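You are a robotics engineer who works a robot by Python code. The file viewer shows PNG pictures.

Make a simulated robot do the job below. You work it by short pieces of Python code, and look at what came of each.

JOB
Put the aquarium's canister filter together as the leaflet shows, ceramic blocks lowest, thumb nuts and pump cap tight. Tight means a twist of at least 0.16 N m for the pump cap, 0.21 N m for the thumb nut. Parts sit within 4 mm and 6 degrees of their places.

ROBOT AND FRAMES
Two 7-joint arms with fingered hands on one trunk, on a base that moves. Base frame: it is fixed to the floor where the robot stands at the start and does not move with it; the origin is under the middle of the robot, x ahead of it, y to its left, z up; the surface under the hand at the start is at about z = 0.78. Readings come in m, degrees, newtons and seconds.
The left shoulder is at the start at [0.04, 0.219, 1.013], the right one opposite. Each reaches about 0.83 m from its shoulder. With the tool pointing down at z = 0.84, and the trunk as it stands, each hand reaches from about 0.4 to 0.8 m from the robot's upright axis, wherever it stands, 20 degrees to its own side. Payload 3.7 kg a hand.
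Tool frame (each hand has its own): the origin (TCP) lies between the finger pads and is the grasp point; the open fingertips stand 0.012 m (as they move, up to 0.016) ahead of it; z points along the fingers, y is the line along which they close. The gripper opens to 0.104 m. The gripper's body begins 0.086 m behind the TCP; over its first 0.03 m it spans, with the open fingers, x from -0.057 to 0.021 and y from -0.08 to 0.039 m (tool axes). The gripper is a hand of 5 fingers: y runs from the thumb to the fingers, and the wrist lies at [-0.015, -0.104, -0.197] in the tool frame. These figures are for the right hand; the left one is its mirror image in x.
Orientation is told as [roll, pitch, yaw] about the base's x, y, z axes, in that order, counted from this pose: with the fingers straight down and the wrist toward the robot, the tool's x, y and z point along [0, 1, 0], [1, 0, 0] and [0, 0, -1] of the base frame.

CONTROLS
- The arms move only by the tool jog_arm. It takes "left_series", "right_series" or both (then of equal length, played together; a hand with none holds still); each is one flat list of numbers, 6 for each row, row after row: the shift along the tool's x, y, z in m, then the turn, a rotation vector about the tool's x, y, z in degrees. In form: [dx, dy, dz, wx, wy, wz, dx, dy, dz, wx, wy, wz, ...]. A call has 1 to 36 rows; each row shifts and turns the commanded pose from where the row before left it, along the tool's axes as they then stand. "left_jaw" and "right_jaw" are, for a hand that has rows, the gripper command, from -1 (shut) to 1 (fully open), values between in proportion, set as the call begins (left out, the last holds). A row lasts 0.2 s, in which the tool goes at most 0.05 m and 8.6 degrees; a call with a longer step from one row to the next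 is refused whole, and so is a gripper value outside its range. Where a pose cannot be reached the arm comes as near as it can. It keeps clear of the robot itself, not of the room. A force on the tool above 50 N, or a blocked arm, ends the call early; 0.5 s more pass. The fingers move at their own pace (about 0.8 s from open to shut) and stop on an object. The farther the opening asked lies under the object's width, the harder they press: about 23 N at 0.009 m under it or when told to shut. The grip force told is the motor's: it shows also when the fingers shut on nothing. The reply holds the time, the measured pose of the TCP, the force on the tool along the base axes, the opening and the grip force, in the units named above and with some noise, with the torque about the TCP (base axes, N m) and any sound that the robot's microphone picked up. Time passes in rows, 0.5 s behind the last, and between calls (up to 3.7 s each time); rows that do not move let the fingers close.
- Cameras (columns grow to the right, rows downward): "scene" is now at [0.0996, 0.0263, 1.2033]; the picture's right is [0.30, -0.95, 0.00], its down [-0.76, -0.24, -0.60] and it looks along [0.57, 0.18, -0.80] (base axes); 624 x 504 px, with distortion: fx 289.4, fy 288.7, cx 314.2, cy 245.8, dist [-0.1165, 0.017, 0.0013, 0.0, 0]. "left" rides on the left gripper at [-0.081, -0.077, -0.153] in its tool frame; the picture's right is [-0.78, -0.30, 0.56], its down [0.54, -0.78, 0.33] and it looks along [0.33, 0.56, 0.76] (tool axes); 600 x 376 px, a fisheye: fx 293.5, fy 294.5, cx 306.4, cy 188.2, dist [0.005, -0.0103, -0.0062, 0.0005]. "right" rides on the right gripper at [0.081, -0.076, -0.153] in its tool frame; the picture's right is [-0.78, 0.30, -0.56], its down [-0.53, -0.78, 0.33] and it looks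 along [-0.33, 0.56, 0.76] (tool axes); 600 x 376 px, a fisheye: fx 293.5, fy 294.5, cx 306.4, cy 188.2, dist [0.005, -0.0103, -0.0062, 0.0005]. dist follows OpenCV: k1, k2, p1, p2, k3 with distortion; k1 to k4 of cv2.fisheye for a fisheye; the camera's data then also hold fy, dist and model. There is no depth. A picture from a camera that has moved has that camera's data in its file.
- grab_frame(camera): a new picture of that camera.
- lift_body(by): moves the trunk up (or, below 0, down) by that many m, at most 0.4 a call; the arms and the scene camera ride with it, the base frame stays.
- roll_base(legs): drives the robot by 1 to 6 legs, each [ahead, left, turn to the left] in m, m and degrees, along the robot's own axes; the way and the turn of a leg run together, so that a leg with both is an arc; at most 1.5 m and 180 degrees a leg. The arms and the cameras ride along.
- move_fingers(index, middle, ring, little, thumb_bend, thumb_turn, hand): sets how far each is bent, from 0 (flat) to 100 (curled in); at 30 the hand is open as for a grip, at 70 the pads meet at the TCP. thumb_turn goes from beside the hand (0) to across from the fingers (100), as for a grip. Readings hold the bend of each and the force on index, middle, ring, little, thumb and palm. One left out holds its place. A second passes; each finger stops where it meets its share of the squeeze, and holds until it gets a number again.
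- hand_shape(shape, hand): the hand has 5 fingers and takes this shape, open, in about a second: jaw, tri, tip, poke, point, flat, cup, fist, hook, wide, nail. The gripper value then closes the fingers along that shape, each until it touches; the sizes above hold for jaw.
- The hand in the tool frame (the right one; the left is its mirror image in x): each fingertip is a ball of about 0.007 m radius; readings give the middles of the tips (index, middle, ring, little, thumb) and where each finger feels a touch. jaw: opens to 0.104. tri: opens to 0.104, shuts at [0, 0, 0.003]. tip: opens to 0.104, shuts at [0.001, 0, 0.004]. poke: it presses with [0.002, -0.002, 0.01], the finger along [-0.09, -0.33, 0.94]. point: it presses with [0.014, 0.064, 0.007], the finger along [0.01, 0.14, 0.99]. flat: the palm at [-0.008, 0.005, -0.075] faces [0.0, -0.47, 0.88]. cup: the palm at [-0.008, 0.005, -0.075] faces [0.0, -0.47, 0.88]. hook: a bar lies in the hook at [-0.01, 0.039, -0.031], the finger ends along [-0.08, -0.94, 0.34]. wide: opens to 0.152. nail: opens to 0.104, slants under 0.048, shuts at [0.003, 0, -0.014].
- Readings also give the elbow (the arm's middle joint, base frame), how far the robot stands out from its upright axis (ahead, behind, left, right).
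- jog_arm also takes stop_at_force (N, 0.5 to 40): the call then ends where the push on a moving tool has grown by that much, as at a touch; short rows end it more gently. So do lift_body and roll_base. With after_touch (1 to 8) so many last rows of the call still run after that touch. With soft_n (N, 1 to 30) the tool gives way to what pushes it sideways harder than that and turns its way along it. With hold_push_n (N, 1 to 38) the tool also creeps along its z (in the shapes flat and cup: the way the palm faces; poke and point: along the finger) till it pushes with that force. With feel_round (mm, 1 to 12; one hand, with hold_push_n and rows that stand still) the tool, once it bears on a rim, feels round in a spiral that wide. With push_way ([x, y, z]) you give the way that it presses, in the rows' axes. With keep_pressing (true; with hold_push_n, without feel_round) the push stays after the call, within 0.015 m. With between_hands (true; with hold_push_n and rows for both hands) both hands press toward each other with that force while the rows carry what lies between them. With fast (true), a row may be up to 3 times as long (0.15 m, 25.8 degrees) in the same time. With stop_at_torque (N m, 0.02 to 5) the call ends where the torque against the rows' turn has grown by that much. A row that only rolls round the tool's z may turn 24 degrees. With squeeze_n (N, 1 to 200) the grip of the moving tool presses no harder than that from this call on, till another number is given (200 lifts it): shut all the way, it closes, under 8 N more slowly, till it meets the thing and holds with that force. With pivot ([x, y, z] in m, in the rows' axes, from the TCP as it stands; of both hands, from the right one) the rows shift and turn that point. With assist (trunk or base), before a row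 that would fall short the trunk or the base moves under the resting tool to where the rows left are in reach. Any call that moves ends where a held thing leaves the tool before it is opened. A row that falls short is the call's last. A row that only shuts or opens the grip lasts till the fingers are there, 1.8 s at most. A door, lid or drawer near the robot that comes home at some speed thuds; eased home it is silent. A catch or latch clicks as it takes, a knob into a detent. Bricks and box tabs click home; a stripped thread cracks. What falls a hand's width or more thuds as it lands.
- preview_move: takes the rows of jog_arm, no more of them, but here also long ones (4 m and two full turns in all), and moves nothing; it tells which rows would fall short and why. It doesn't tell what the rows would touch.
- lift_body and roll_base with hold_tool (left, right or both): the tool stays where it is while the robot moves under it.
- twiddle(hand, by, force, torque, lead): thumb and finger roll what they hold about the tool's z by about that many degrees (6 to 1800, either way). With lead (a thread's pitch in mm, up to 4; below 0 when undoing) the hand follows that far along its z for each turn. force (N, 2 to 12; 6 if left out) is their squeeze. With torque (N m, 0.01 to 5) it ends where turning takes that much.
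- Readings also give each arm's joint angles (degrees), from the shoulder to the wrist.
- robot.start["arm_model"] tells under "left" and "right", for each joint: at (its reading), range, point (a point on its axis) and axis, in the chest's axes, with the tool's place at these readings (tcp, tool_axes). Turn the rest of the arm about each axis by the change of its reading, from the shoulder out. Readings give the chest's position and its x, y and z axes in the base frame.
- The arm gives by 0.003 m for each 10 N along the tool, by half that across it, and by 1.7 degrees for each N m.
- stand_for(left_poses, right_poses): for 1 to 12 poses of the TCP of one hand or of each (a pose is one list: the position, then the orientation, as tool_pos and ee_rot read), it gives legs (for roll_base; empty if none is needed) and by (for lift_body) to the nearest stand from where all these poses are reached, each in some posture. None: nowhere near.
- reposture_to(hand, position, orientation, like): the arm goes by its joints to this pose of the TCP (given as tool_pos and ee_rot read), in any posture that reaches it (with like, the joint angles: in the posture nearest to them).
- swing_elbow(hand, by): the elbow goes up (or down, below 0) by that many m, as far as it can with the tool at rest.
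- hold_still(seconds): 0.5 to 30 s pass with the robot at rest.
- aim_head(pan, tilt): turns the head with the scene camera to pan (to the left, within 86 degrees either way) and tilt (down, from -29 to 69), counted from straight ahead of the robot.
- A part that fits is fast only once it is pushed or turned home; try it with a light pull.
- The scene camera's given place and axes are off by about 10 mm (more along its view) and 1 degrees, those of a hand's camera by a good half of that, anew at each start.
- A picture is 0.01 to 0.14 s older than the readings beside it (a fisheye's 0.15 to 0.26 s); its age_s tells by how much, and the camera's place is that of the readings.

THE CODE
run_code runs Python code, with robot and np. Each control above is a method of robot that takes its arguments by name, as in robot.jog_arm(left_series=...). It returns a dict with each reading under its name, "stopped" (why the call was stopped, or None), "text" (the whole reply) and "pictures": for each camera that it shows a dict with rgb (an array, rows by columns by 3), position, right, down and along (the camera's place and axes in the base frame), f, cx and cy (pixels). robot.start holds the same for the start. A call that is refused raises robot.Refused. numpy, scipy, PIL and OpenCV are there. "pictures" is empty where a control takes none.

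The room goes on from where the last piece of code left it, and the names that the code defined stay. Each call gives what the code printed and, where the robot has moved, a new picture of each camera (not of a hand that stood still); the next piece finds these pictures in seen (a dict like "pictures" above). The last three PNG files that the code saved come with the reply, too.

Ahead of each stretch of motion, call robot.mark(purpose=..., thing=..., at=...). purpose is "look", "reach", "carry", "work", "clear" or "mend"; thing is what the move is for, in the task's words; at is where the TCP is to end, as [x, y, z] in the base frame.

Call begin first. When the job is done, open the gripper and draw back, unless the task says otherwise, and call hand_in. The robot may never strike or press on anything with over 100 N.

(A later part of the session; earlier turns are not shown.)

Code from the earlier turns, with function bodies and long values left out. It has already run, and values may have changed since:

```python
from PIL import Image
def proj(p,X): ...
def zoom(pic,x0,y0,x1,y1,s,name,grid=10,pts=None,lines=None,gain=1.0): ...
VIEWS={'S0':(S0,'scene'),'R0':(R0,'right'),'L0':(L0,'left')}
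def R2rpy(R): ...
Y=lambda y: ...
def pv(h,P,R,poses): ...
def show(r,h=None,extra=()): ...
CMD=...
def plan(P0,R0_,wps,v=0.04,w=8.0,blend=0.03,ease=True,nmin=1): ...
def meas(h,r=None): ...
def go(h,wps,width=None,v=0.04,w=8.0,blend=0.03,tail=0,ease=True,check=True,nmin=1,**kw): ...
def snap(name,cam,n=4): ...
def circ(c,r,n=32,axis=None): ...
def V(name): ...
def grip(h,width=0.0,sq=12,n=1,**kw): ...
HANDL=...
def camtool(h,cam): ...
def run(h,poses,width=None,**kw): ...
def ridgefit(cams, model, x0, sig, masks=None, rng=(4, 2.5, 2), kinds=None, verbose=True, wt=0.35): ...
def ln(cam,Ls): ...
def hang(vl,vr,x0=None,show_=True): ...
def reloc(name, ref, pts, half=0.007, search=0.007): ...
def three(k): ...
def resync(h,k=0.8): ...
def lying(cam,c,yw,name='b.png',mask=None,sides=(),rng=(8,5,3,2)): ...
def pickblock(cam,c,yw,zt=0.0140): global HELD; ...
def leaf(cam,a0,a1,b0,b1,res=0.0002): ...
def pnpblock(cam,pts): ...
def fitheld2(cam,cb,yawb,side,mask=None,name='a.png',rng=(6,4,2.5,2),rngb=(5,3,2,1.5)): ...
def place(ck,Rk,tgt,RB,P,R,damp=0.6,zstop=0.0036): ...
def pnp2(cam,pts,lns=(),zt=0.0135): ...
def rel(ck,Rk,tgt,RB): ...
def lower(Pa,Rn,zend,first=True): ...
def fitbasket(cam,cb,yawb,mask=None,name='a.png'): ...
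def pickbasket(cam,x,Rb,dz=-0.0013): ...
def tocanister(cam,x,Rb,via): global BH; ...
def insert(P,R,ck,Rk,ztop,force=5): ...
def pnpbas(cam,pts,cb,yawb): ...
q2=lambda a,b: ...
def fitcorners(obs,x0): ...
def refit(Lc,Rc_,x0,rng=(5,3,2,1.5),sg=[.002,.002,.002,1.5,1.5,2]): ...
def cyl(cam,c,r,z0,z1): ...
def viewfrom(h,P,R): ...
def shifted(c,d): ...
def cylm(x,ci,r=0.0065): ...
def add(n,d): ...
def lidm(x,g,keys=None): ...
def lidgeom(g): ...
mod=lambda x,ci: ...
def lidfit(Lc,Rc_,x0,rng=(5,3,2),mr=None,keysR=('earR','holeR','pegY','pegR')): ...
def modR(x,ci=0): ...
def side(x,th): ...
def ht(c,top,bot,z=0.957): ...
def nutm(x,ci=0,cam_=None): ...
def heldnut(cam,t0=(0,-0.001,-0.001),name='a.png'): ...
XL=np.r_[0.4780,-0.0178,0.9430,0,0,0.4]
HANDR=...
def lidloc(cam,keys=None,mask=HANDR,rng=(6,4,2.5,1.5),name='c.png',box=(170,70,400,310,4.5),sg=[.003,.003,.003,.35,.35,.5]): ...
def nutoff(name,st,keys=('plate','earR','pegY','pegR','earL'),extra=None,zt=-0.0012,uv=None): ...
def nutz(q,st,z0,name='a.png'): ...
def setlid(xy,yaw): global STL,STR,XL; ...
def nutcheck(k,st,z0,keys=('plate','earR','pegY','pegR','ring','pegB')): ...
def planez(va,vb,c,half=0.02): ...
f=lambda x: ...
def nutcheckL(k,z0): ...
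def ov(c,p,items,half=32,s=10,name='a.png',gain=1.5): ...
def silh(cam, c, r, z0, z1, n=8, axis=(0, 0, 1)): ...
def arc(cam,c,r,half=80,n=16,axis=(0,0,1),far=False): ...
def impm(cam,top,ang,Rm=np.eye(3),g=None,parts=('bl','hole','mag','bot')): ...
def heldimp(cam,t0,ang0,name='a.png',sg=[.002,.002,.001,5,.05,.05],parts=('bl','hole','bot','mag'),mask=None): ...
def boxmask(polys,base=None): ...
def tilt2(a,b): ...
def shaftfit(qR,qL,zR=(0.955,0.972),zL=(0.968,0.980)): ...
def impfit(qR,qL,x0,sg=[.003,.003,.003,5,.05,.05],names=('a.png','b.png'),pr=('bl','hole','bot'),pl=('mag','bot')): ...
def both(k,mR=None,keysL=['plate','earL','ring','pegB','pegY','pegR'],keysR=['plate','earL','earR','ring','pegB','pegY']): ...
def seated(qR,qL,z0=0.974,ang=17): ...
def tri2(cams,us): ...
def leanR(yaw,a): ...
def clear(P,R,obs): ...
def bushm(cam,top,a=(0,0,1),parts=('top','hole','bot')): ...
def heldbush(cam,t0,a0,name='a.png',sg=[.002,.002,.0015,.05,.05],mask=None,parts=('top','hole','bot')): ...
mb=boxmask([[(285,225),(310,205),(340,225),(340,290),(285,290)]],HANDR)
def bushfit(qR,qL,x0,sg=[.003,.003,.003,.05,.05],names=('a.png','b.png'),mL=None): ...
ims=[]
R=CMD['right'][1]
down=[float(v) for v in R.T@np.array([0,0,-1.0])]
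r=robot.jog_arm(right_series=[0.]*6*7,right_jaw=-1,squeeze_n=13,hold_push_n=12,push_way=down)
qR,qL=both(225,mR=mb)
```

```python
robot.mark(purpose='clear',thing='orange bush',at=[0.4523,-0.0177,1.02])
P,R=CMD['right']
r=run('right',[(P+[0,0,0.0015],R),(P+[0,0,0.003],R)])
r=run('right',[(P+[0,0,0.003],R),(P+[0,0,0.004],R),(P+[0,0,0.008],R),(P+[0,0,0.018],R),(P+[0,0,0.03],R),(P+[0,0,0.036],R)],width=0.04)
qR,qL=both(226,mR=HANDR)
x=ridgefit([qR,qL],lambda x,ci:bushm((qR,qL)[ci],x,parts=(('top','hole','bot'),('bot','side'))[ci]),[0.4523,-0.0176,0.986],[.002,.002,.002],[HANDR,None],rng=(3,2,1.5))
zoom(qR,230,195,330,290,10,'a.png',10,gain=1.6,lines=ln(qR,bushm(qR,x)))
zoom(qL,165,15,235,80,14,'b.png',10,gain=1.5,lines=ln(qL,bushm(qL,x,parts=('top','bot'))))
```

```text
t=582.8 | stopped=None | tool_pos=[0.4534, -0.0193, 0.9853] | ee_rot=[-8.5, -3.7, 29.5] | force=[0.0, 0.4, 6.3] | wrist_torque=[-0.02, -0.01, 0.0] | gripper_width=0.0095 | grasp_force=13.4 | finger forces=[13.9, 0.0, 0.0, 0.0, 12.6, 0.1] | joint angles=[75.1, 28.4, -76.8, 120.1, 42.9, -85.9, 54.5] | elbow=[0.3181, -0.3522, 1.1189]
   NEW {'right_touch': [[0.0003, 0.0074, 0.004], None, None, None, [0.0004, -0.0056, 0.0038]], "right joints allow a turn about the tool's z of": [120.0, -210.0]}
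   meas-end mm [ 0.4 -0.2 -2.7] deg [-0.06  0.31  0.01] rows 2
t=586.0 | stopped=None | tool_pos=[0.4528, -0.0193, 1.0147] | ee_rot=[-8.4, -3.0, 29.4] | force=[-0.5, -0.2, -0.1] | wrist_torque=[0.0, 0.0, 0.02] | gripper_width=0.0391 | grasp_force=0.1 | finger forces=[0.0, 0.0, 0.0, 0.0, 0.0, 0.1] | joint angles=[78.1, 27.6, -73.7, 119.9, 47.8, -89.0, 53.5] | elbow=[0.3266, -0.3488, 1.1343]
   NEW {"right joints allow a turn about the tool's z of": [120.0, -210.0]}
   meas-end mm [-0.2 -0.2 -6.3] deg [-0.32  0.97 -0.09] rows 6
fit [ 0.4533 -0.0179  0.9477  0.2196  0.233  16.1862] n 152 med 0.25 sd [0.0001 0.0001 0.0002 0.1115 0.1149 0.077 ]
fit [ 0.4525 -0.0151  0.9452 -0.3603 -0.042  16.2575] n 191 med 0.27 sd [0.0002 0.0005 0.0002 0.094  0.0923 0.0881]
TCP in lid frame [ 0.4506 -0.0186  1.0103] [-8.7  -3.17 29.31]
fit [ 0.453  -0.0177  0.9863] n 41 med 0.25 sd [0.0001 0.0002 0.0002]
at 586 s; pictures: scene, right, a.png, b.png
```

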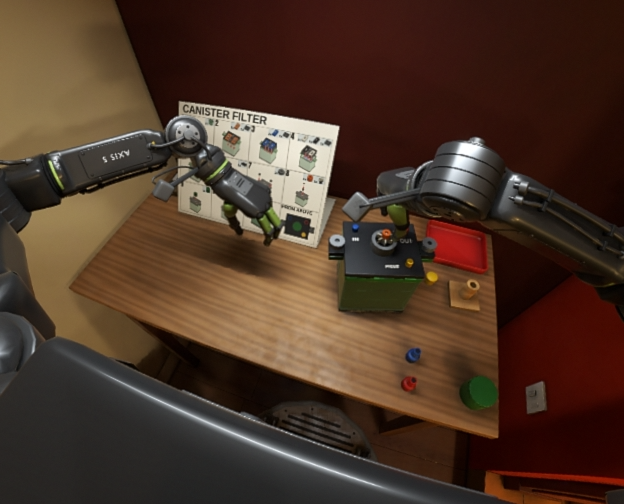

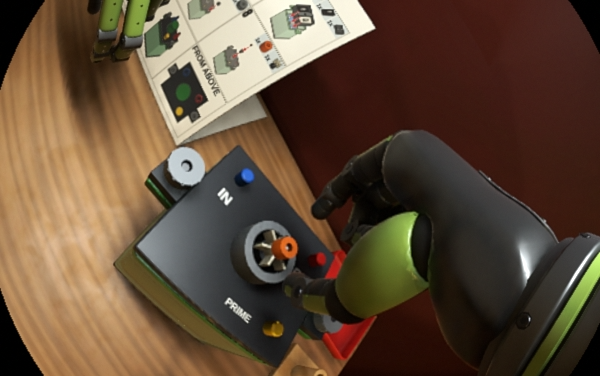

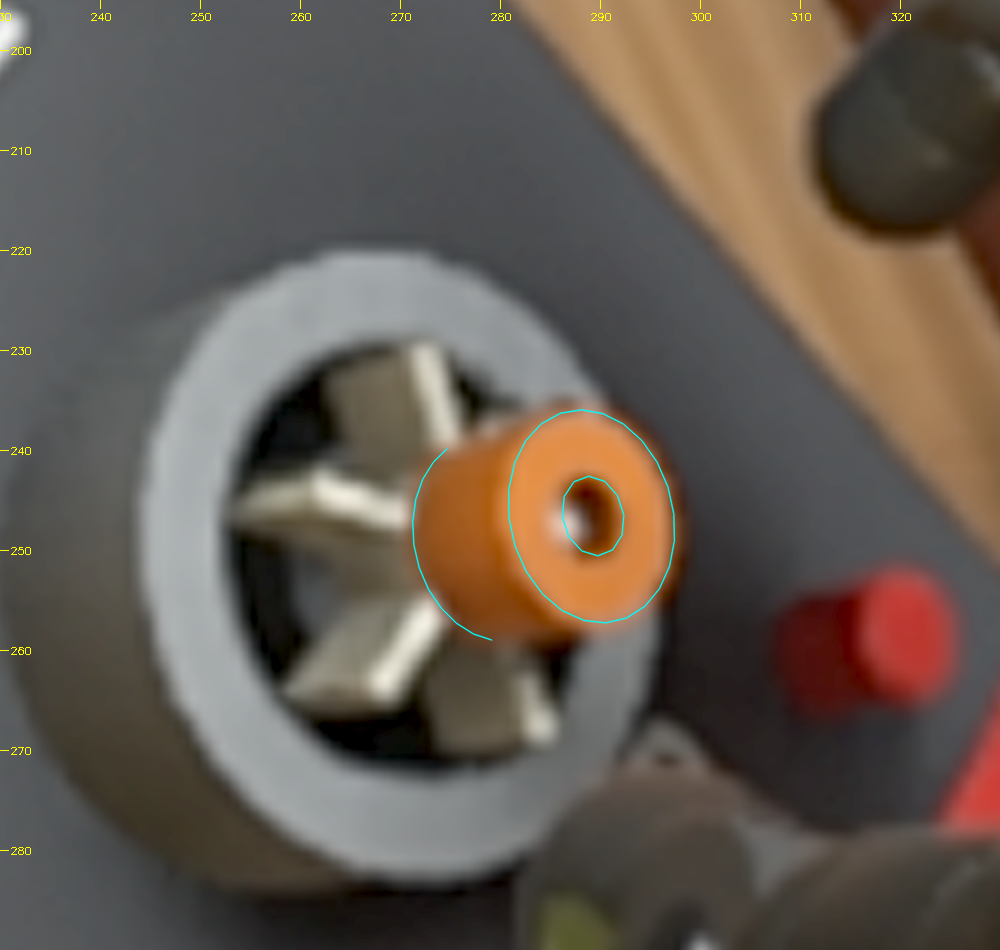

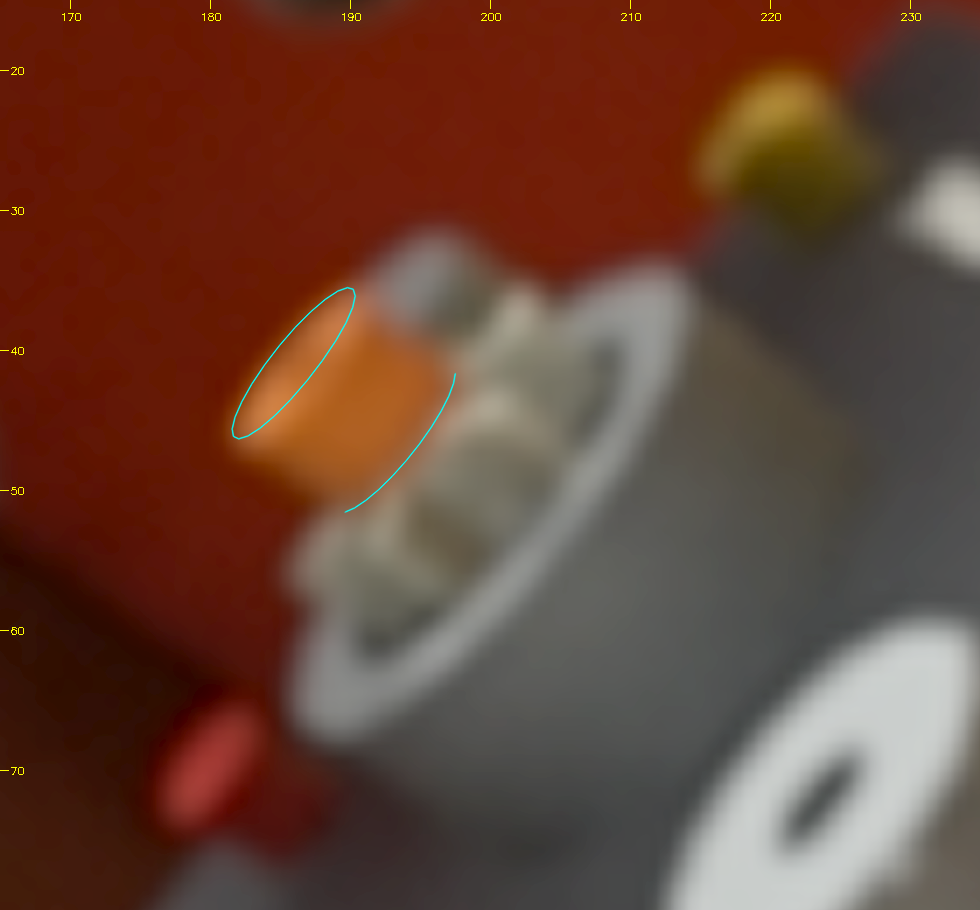

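```python
CMD['right']=meas('right')
ims=[]
for n in ['R77','R215','R219','S204']:
    c=V(n); p=np.array([0.2785,-0.2735,0.821]); u=proj(c,np.array([p]))[0]; h=65 if n[0]=='R' else 35
    ims.append(zoom(c,u[0]-h,u[1]-h,u[0]+h,u[1]+h,520/(2*h),None,20,gain=1.6,lines=cyl(c,p,0.0275,0.78,0.821)))
Image.fromarray(np.vstack([np.hstack([i[:519,:519] for i in ims[:2]]),np.hstack([i[:519,:519] for i in ims[2:]])])).save('a.png')
P,R=CMD['right']
C=np.array([0.2785,-0.2735,0.815])
for yaw in [75,90,110,130]:
    poses=plan(P,R,[(np.array([0.35,-0.2,1.0]),Y((yaw+30)/2)),(C+[0,0,0.1],Y(yaw)),(C,Y(yaw))],v=0.04)
    print(yaw,pv('right',P,R,poses)[:200])
T=np.array([0.4523,-0.0177,0.99])
for yaw in [120,135,150,165,-60,-90,-110,-130]:
    wp=[(T,Y(y)) for y in np.linspace(30,yaw,4)[1:]]
    poses=plan(P,R,wp,v=0.04,w=8.5,ease=False)
    print(yaw,pv('right',P,R,poses)[:200])
```

```text
75 every row is in reach
90 every row is in reach
110 every row is in reach
130 every row is in reach
120 every row is in reach
135 every row is in reach
150 every row is in reach
165 every row is in reach
-60 every row is in reach
-90 every row is in reach
-110 every row is in reach
-130 every row is in reach
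at 586 s; pictures: scene, a.png
```

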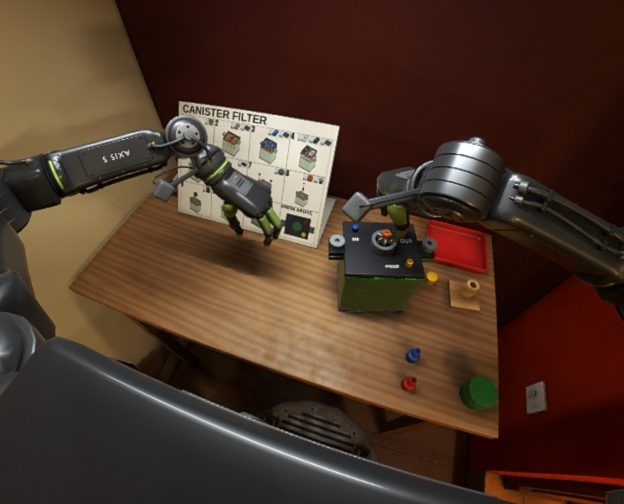

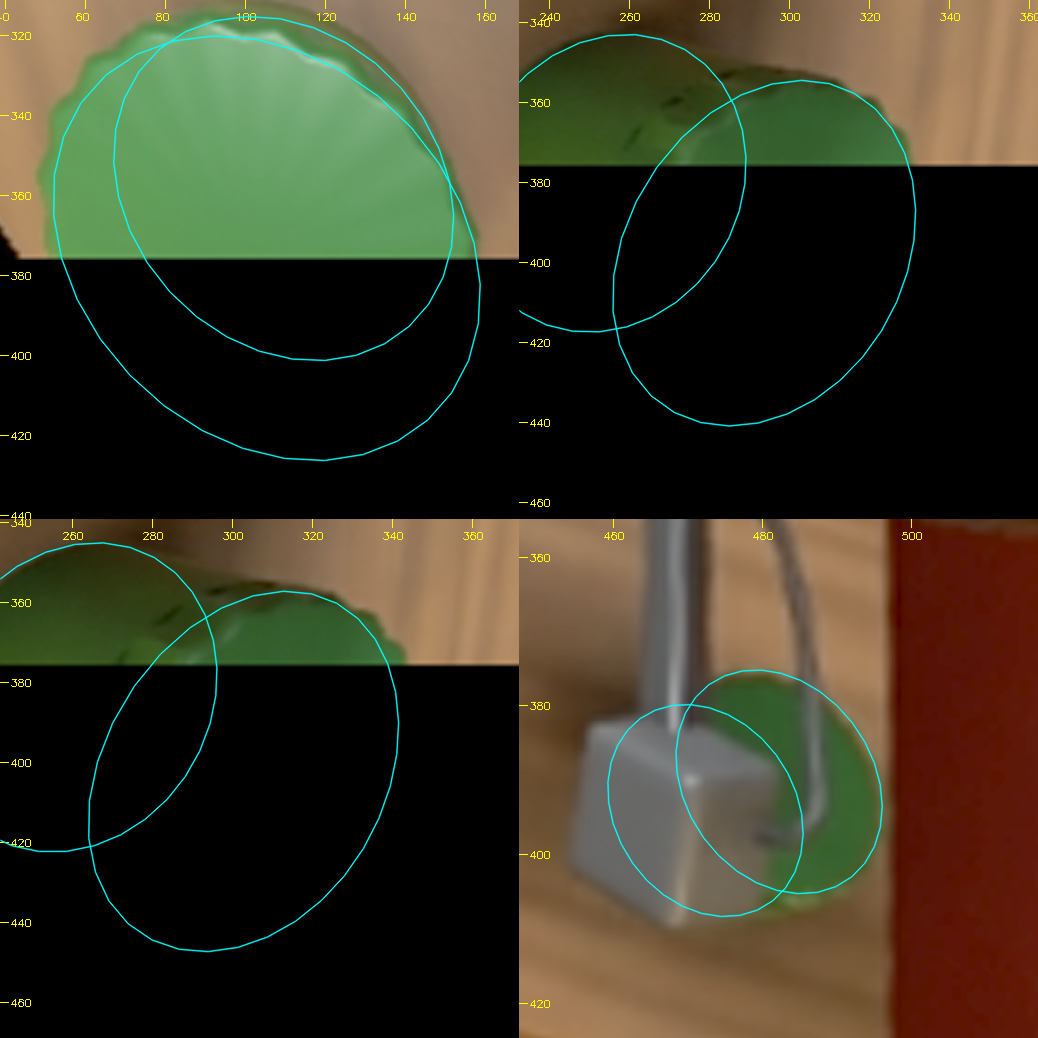

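```python
robot.mark(purpose='reach',thing='green pump cap',at=[0.2785,-0.2735,0.816])
C=np.array([0.2785,-0.2735,0.815])
r=go('right',[(np.array([0.43,-0.05,1.03]),Y(42)),(np.array([0.32,-0.22,0.99]),Y(85)),(C+[0,0,0.10],Y(105)),(C+[0,0,0.05],Y(110))],v=0.032,blend=0.05,width=0.08)
r=robot.hand_shape(shape='tri',hand='right'); show(r,'right',['right_fingertips'])
cR=snap('R227','right',6)
zoom(cR,190,160,380,350,5,'a.png',10,gain=1.7,lines=cyl(cR,[0.2785,-0.2735],0.0285,0.78,0.822))
```

```text
t=590.1 | stopped=None | tool_pos=[0.2784, -0.275, 0.8655] | ee_rot=[-0.2, -0.3, 109.9] | force=[-0.2, -0.3, 0.5] | wrist_torque=[0.01, 0.02, 0.0] | gripper_width=0.081 | grasp_force=0.1 | finger forces=[0.0, 0.0, 0.0, 0.0, 0.0, 0.1] | joint angles=[43.4, 80.1, -65.0, 118.1, 111.7, -66.9, -84.5] | elbow=[0.0933, -0.5276, 1.1459]
   NEW {"right joints allow a turn about the tool's z of": [50.0, -150.0]}
   meas-cmd mm [-0.1 -1.5  0.5] deg [ 0.35 -0.09 -0.1 ] rows 15
t=591.0 | stopped=None | tool_pos=[0.2785, -0.2751, 0.8656] | ee_rot=[-0.2, -0.3, 109.9] | force=[0.5, -0.1, 0.2] | wrist_torque=[-0.04, 0.03, 0.0] | gripper_width=0.0958 | grasp_force=0.1 | finger forces=[0.0, 0.0, 0.0, 0.0, 0.0, 0.0] | joint angles=[43.4, 80.1, -65.0, 118.1, 111.8, -66.9, -84.5] | elbow=[0.0933, -0.5276, 1.1459] | fingertips=[[0.0075, 0.0573, 0.0025], [-0.0101, 0.0519, 0.0036], [-0.0251, -0.0071, -0.0561], [-0.0357, -0.0077, -0.0615], [0.0, -0.0591, 0.0021]]
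at 591 s; pictures: scene, right, a.png
```

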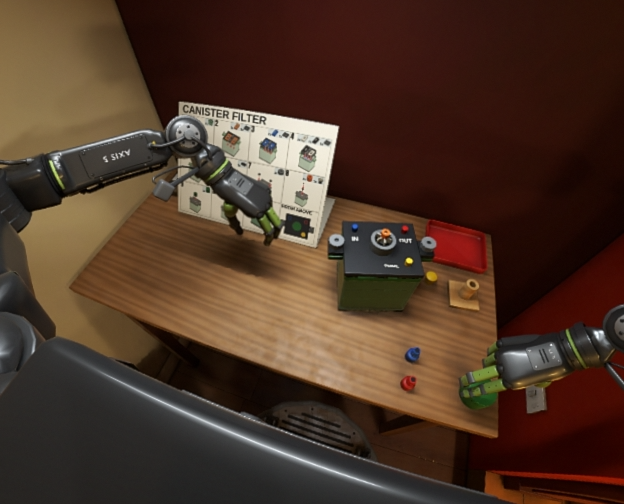

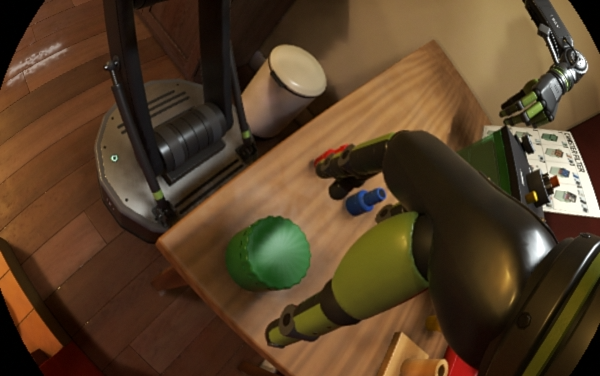

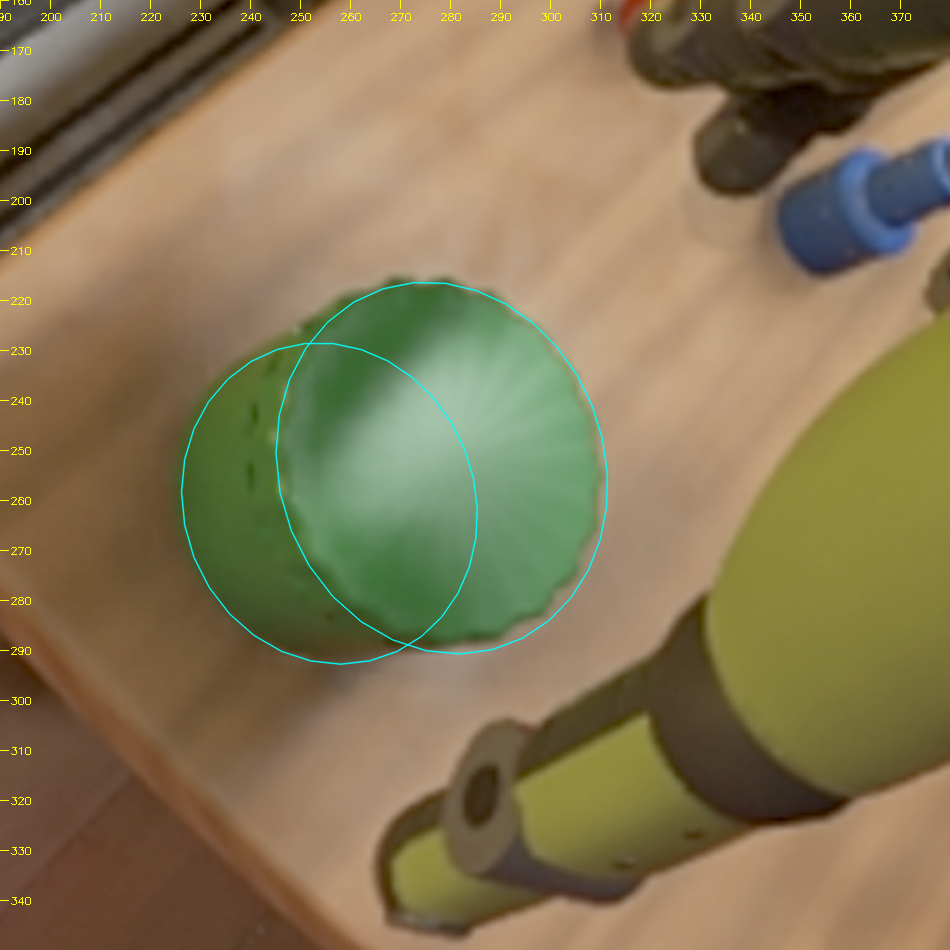

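```python
GC=dict(r=0.0283,h=0.042)
def capm(cam,top,a=(0,0,1),parts=('top','bot','side'),r=None,h=None,zs=(0.002,0.028)):
    r=r or GC['r']; h=h or GC['h']; a=np.array(a,float); top=np.array(top); L=[]
    if 'top' in parts: L.append((circ(top,r,48,axis=a),0))
    if 'far' in parts: L.append((arc(cam,top,r,axis=a,half=75,n=20,far=True),0))
    if 'bot' in parts: L.append((arc(cam,top-a*h,r,axis=a,half=75,n=20),0))
    if 'side' in parts: L+=[(l,0) for l in silh(cam,top-a*h,r,zs[0],zs[1],8,a)]
    return L
m=lambda x,ci:capm(cR,[x[0],x[1],0.7805+x[3]],r=x[2],h=x[3])
x=ridgefit(cR,m,[0.278,-0.273,0.028,0.0415],[.003,.003,.002,.003],None,rng=(4,2.5,1.5))
zoom(cR,210,200,330,310,8,'a.png',10,gain=1.7,lines=ln(cR,m(x,0)))
print(camtool('right',cR)[0])
```

```text
fit [ 0.2768 -0.2744  0.028   0.0432] n 83 med 0.25 sd [0.0001 0.0002 0.0001 0.0004]
[ 0.2787 -0.2749  0.8648]
at 591 s; pictures: a.png
```

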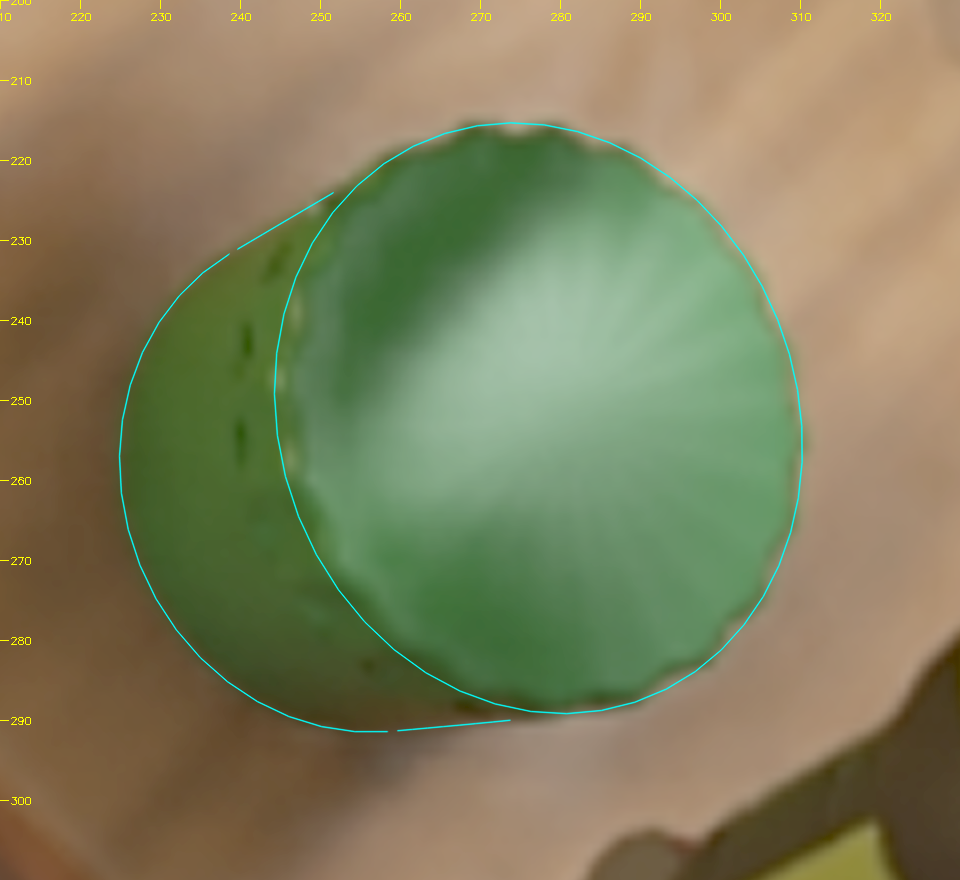

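```python
GC=dict(r=0.028,h=0.043)
r=go('right',[(np.array([0.2767,-0.2737,0.84]),Y(110)),(np.array([0.2767,-0.2737,0.812]),Y(110))],width=0.074,v=0.012,tail=1,stop_at_force=3)
print(r['right_fingertips'])
cR=snap('R228','right',6)
def heldcap(cam,t0=(0,0.0005,-0.012),name='a.png',sg=[.003,.003,.002,.03,.03],mask=None):
    P,R=camtool('right',cam)
    m=lambda x,ci:capm(cam,x[:3],tilt2(x[3],x[4])[:,2],('top','bot','side'))
    x=ridgefit(cam,m,np.r_[P+R@np.array(t0),0,0],sg,mask,rng=(5,3,2,1.5))
    a=tilt2(x[3],x[4])[:,2]
    print('top in tool',(R.T@(x[:3]-P)).round(4),'bottom in tool',(R.T@(x[:3]-a*GC['h']-P)).round(4),'tilt',np.degrees(x[3:]).round(1))
    zoom(cam,240,170,390,310,6.5,name,10,gain=1.7,lines=ln(cam,m(x,0))); return x
x=heldcap(cR)
```

```text
t=593.6 | stopped=None | tool_pos=[0.2776, -0.2741, 0.8101] | ee_rot=[-0.2, -0.4, 109.9] | force=[0.1, 0.7, 0.2] | wrist_torque=[-0.02, 0.02, 0.0] | gripper_width=0.0742 | grasp_force=0.1 | finger forces=[0.0, 0.0, 0.0, 0.0, 0.0, 0.1] | joint angles=[43.9, 76.7, -73.9, 113.3, 109.1, -60.7, -88.9] | elbow=[0.1099, -0.5224, 1.1234]
   NEW {"right joints allow a turn about the tool's z of": [50.0, -170.0]}
   meas-cmd mm [ 0.9 -0.4 -1.9] deg [ 0.44 -0.05 -0.1 ] rows 7
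[[0.0078, 0.0452, 0.0036], [-0.0093, 0.0442, 0.0043], [-0.0249, -0.0067, -0.0552], [-0.0359, -0.0079, -0.0612], [0.0004, -0.0437, 0.003]]
fit [ 0.2785 -0.2735  0.8198 -0.0187  0.0044] n 76 med 0.34 sd [0.0001 0.0002 0.0003 0.0039 0.004 ]
top in tool [-0.0001  0.0004 -0.0097] bottom in tool [ 0.0004 -0.0004  0.0333] tilt [-1.1  0.3]
at 594 s; pictures: scene, right, a.png
```

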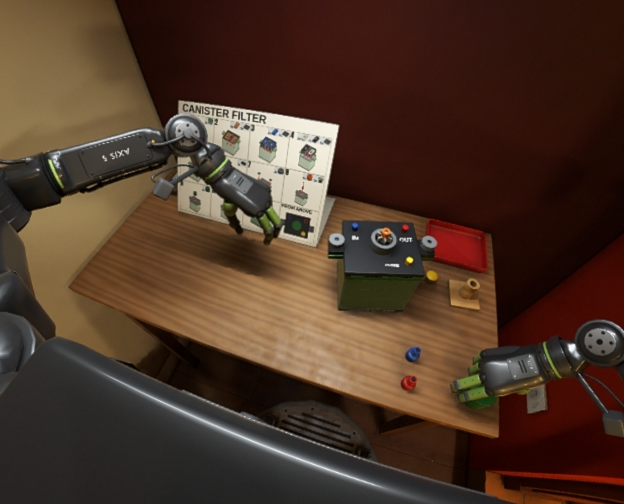

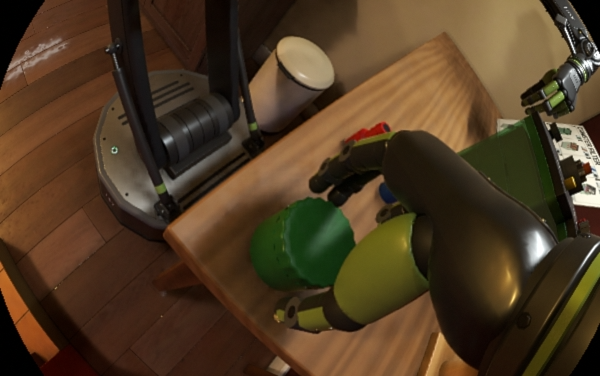

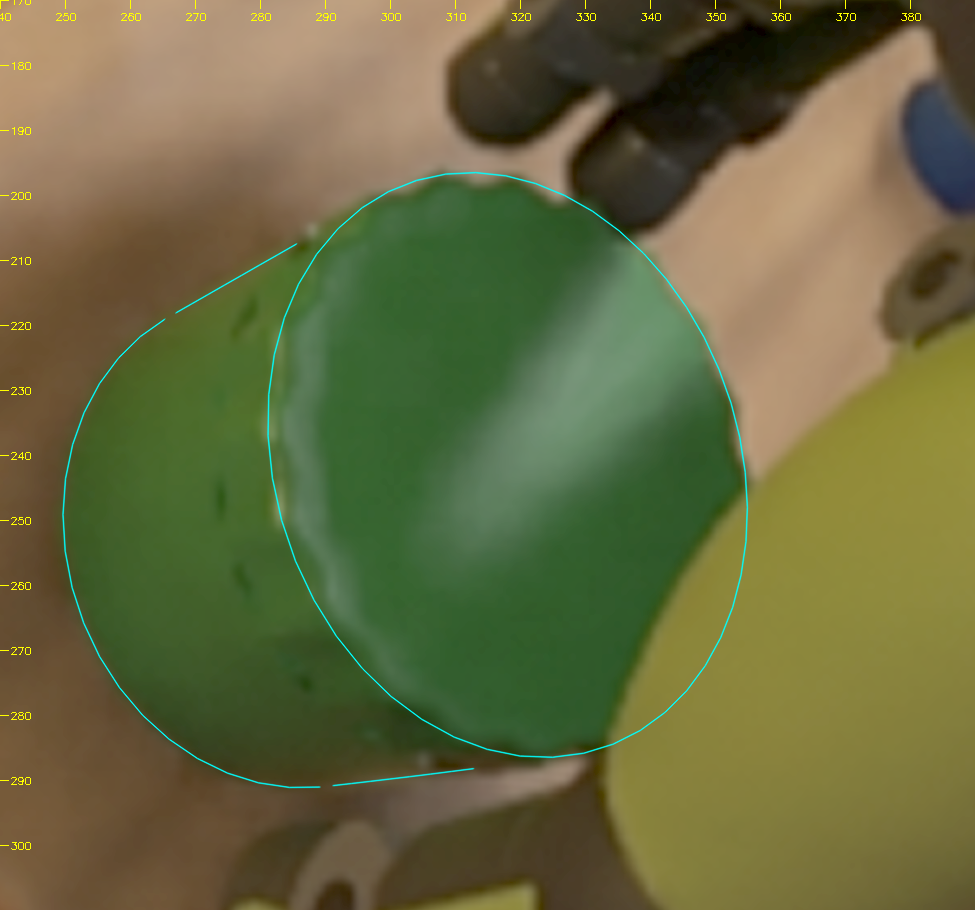

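```python
r=grip('right',0,12)
cR=snap('R229','right',6)
x=heldcap(cR,t0=(0,0.0005,-0.0105))
```

```text
t=595.1 | stopped=None | tool_pos=[0.2775, -0.2744, 0.8104] | ee_rot=[-0.2, -0.3, 109.9] | force=[-0.7, 0.6, 0.4] | wrist_torque=[0.0, 0.02, -0.01] | gripper_width=0.05 | grasp_force=12.1 | finger forces=[2.1, 2.2, 0.0, 0.0, 4.4, 0.0] | joint angles=[43.9, 76.8, -73.9, 113.3, 109.0, -60.8, -88.9] | elbow=[0.1074, -0.5236, 1.1225] | fingertips=[[0.0086, 0.031, 0.0042], [-0.0085, 0.0303, 0.0041], [-0.0245, -0.0068, -0.0561], [-0.0368, -0.0084, -0.0628], [0.0, -0.0353, 0.0028]]
   NEW {'left_mean force': [0.11, 0.05, -0.17], 'right_mean force': [-0.08, 0.04, 0.05], 'right_touch': [[0.0083, 0.0261, 0.0046], [-0.0074, 0.0255, 0.0041], None, None, [0.0007, -0.0287, 0.0032]], "right joints allow a turn about the tool's z of": [50.0, -170.0]}
fit [ 0.2781 -0.2742  0.8225 -0.0437 -0.0016] n 71 med 0.33 sd [0.0001 0.0002 0.0003 0.0033 0.0039]
top in tool [ 0.0003  0.0001 -0.0122] bottom in tool [ 0.0009 -0.0018  0.0307] tilt [-2.5 -0.1]
at 595 s; pictures: scene, right, a.png
```

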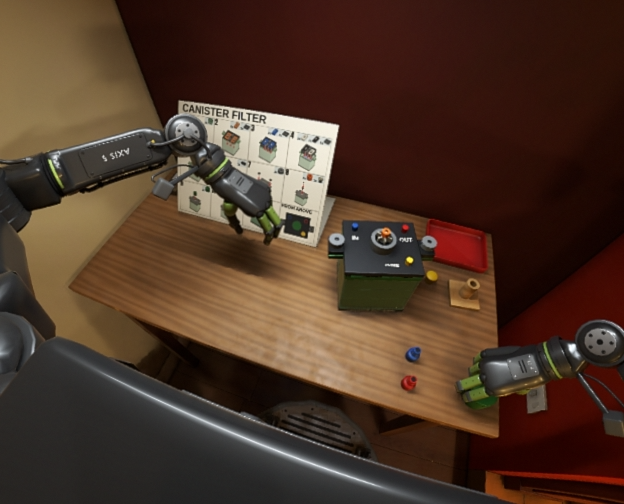

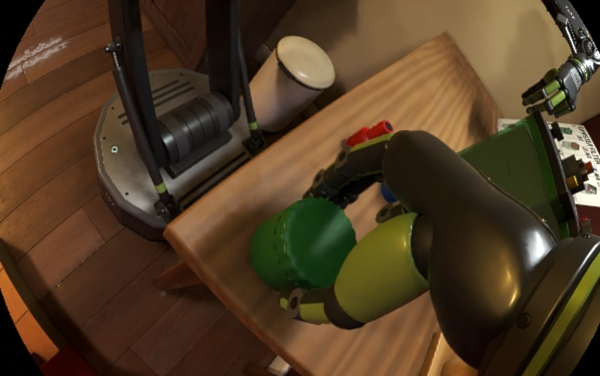

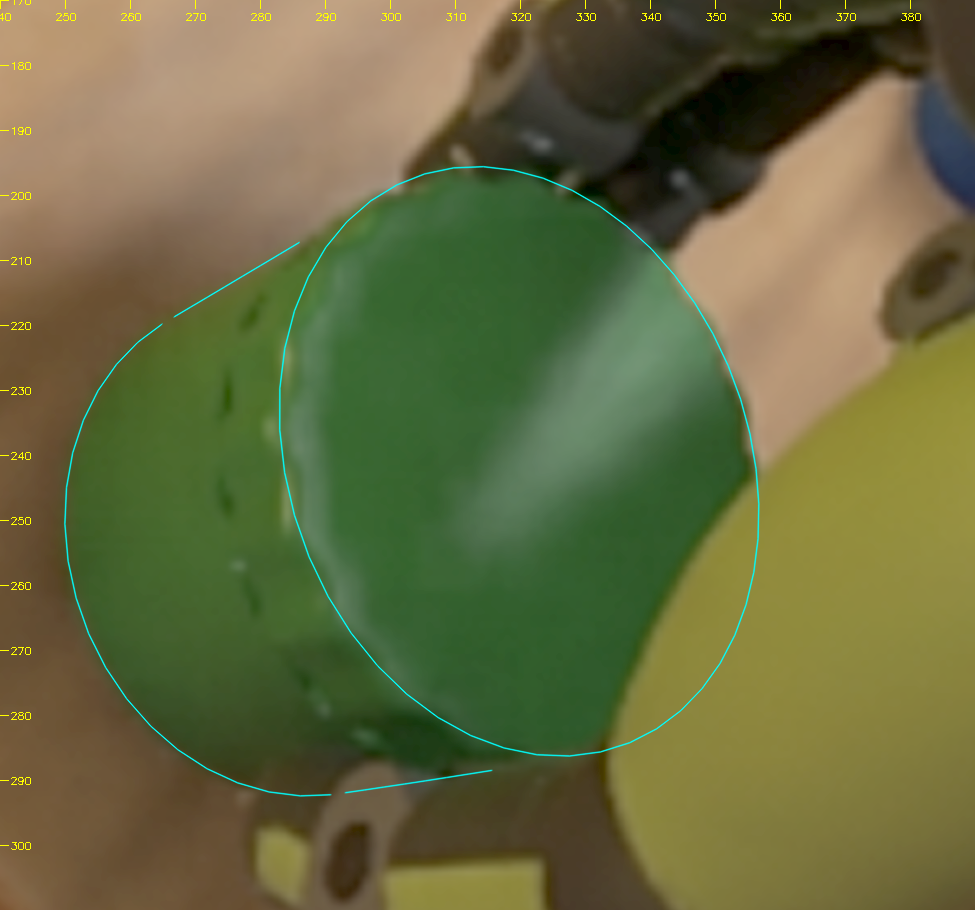

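```python
P,R=CMD['right']
T=np.array([0.4523,-0.0177,1.03])
for y0 in [120,140,155]:
    poses=plan(P,R,[(P+[0,0,0.08],R),(np.array([0.33,-0.21,1.0]),Y(110+(y0-110)*.3)),(np.array([0.42,-0.07,1.06]),Y(y0-5)),(T+[0,0,0.015],Y(y0)),(T,Y(y0))],v=0.04,blend=0.04)
    poses+=[(T+[0,0,-0.045],Y(y0))]+[(T+[0,0,-0.045],Y(y)) for y in np.arange(y0-20,-131,-20)]
    print(y0,len(poses),pv('right',P,R,poses)[:300])
print(robot.start['arm_model']['right'] if 0 else [j['range'] for j in robot.start['arm_model']['right']['joints']] if 'joints' in robot.start['arm_model']['right'] else robot.start['arm_model']['right'].keys())
```

```text
120 27 every row is in reach
140 28 every row is in reach
155 29 every row is in reach
dict_keys(['at', 'range', 'point', 'axis', 'slides', 'tcp', 'tool_axes'])
at 595 s; pictures: scene
```

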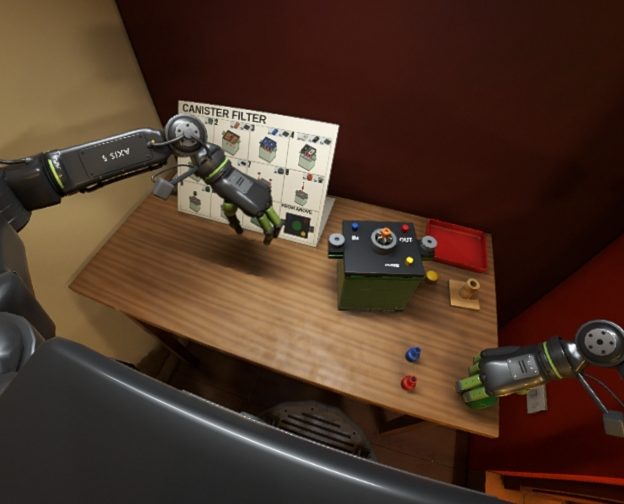

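```python
print(robot.start['arm_model']['right']['range'])
robot.mark(purpose='carry',thing='green pump cap',at=[0.4523,-0.0177,0.99])
y0=140
r=go('right',[(P+[0,0,0.08],R),(np.array([0.33,-0.21,1.0]),Y(110+(y0-110)*.3)),(np.array([0.42,-0.07,1.06]),Y(y0-5)),(T+[0,0,0.015],Y(y0)),(T+[0,0,-0.002],Y(y0))],v=0.026,blend=0.04,tail=1)
print(r['right_fingertips'])
cR=snap('R230','right',6); cL=snap('L230','left',8)
zoom(cL,130,0,290,130,7,'b.png',10,gain=1.5)
```

```text
[[-66.0, 170.0], [-23.0, 147.0], [-147.0, 147.0], [2.0, 144.0], [-164.0, 164.0], [-115.0, 115.0], [-172.0, 172.0]]
t=600.2 | stopped=None | tool_pos=[0.4524, -0.0175, 1.0275] | ee_rot=[-0.3, 0.1, 139.9] | force=[0.2, -0.2, -0.1] | wrist_torque=[0.0, -0.02, 0.01] | gripper_width=0.0475 | grasp_force=11.5 | finger forces=[5.5, 5.7, 0.0, 0.0, 11.3, 0.0] | joint angles=[80.6, 15.4, -66.8, 71.3, 112.0, -101.5, -78.9] | elbow=[0.3495, -0.2866, 1.1509]
   NEW {'right_touch': [[0.0078, 0.0259, 0.0036], [-0.007, 0.0264, 0.0038], None, None, [0.0001, -0.0288, 0.0023]], "right joints allow a turn about the tool's z of": [270.0, -90.0]}
   meas-cmd mm [ 0.1  0.2 -0.5] deg [ 0.17 -0.27 -0.1 ] rows 21
[[0.0081, 0.0307, 0.0038], [-0.0088, 0.0302, 0.004], [-0.0251, -0.0035, -0.0649], [-0.0375, -0.0047, -0.0713], [-0.0008, -0.0342, 0.0028]]
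at 600 s; pictures: scene, right, b.png
```

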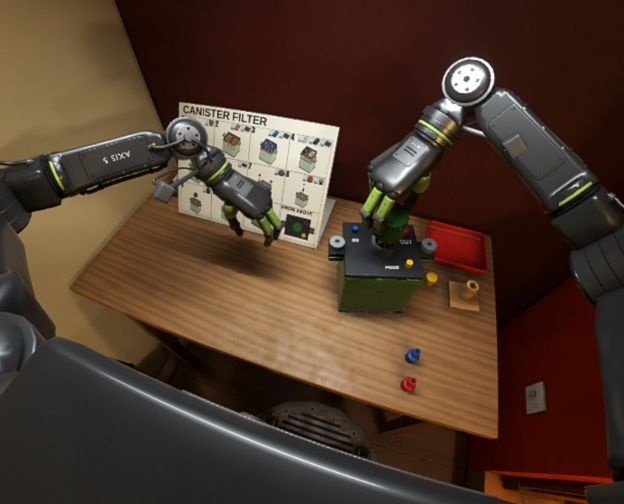

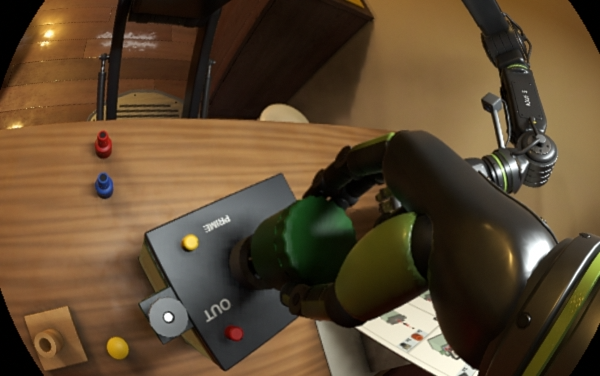

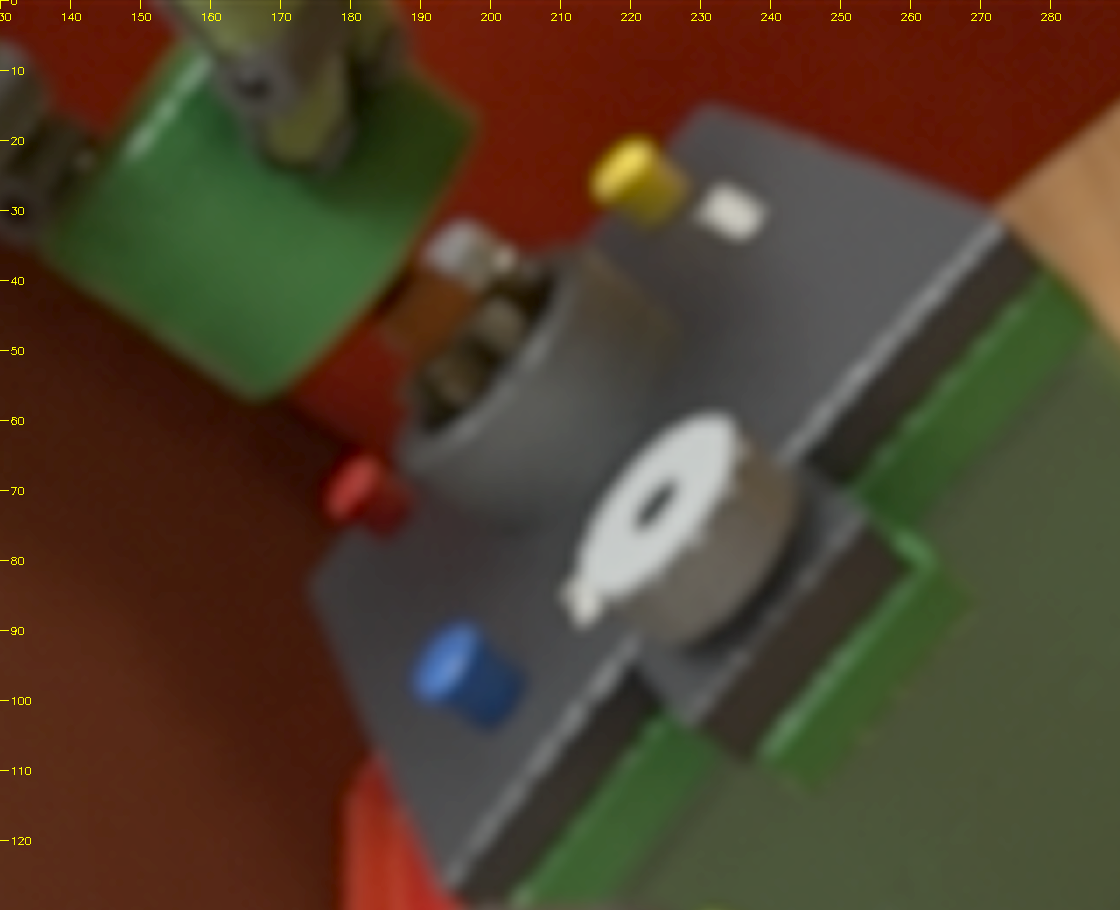

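```python
def lid2(cR,cL,mR,keysR=['plate','earR','pegY','pegR'],keysL=['plate','earL','pegB','pegY','pegR'],mL=None,show_=False):
    qR=lidloc(cR,keys=keysR,mask=mR,name='c.png' if show_ else None,box=(120,150,380,376,4)); qL=lidloc(cL,keys=keysL,mask=HANDL if mL is None else mL,name=None,rng=(4,2.5,1.5))
    Pq,Rq=camtool('right',qR); print('TCP in lid frame',Pq.round(4),R2rpy(Rq).round(2)); return qR,qL
mcap=boxmask([[(246,245),(262,215),(300,190),(340,190),(365,240),(365,330),(280,325),(275,295),(252,280)]],HANDR)
qR,qL=lid2(cR,cL,mcap,show_=True)
mfing=boxmask([[(298,198),(300,170),(380,170),(350,212),(335,204),(312,196)],[(332,290),(338,262),(356,240),(400,240),(400,330),(275,330),(275,300),(292,287),(305,290)]])
def capfit(qR,qL,x0,sg=[.003,.003,.003,.04,.04],mL=None,pl=('bot','side'),box=(130,0,240,90,9)):
    m=lambda x,ci:capm((qR,qL)[ci],x[:3],tilt2(x[3],x[4])[:,2],(('top','bot','side'),pl)[ci])
    x=ridgefit([qR,qL],m,x0,sg,[mfing,mL],rng=(4,2.5,1.5))
    a=tilt2(x[3],x[4])[:,2]; print('top',x[:3].round(4),'bottom',(x[:3]-a*GC['h']).round(4),'axis',a.round(3))
    Pq,Rq=camtool('right',qR); print('top in tool',(Rq.T@(x[:3]-Pq)).round(4),'bottom in tool',(Rq.T@(x[:3]-a*GC['h']-Pq)).round(4))
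    ring=lambda q:[proj(q,circ([XL[0],XL[1],z],0.0238)) for z in(0.943,0.966)]
    zoom(qR,215,170,375,315,6,'a.png',10,gain=1.7,lines=ln(qR,m(x,0))+ring(qR)[:1])
    zoom(qL,*box,'b.png',10,gain=1.5,lines=ln(qL,m(x,1))+ring(qL)[:1])
    return x
Pq=camtool('right',qR)[0]
xc=capfit(qR,qL,np.r_[Pq+[0,0,0.0115],0,0])
```

```text
fit [ 0.4522 -0.0214  0.9441 -0.031  -0.1703 16.1802] n 100 med 0.28 sd [0.0001 0.0001 0.0002 0.1961 0.1965 0.0699]
fit [ 0.4527 -0.016   0.945  -0.3517  0.084  16.2541] n 135 med 0.26 sd [0.0002 0.0004 0.0002 0.0862 0.1078 0.0876]
TCP in lid frame [ 0.4514 -0.0151  1.0264] [ -0.15  -0.02 139.73]
fit [ 0.4511 -0.0148  1.0382 -0.0351 -0.0157] n 91 med 0.32 sd [0.0001 0.0001 0.0001 0.0029 0.004 ]
top [ 0.4511 -0.0148  1.0382] bottom [ 0.4518 -0.0163  0.9952] axis [-0.016  0.035  0.999]
top in tool [-0.0001  0.0004 -0.0118] bottom in tool [ 0.0007 -0.0011  0.0312]
at 600 s; pictures: c.png, a.png, b.png
```

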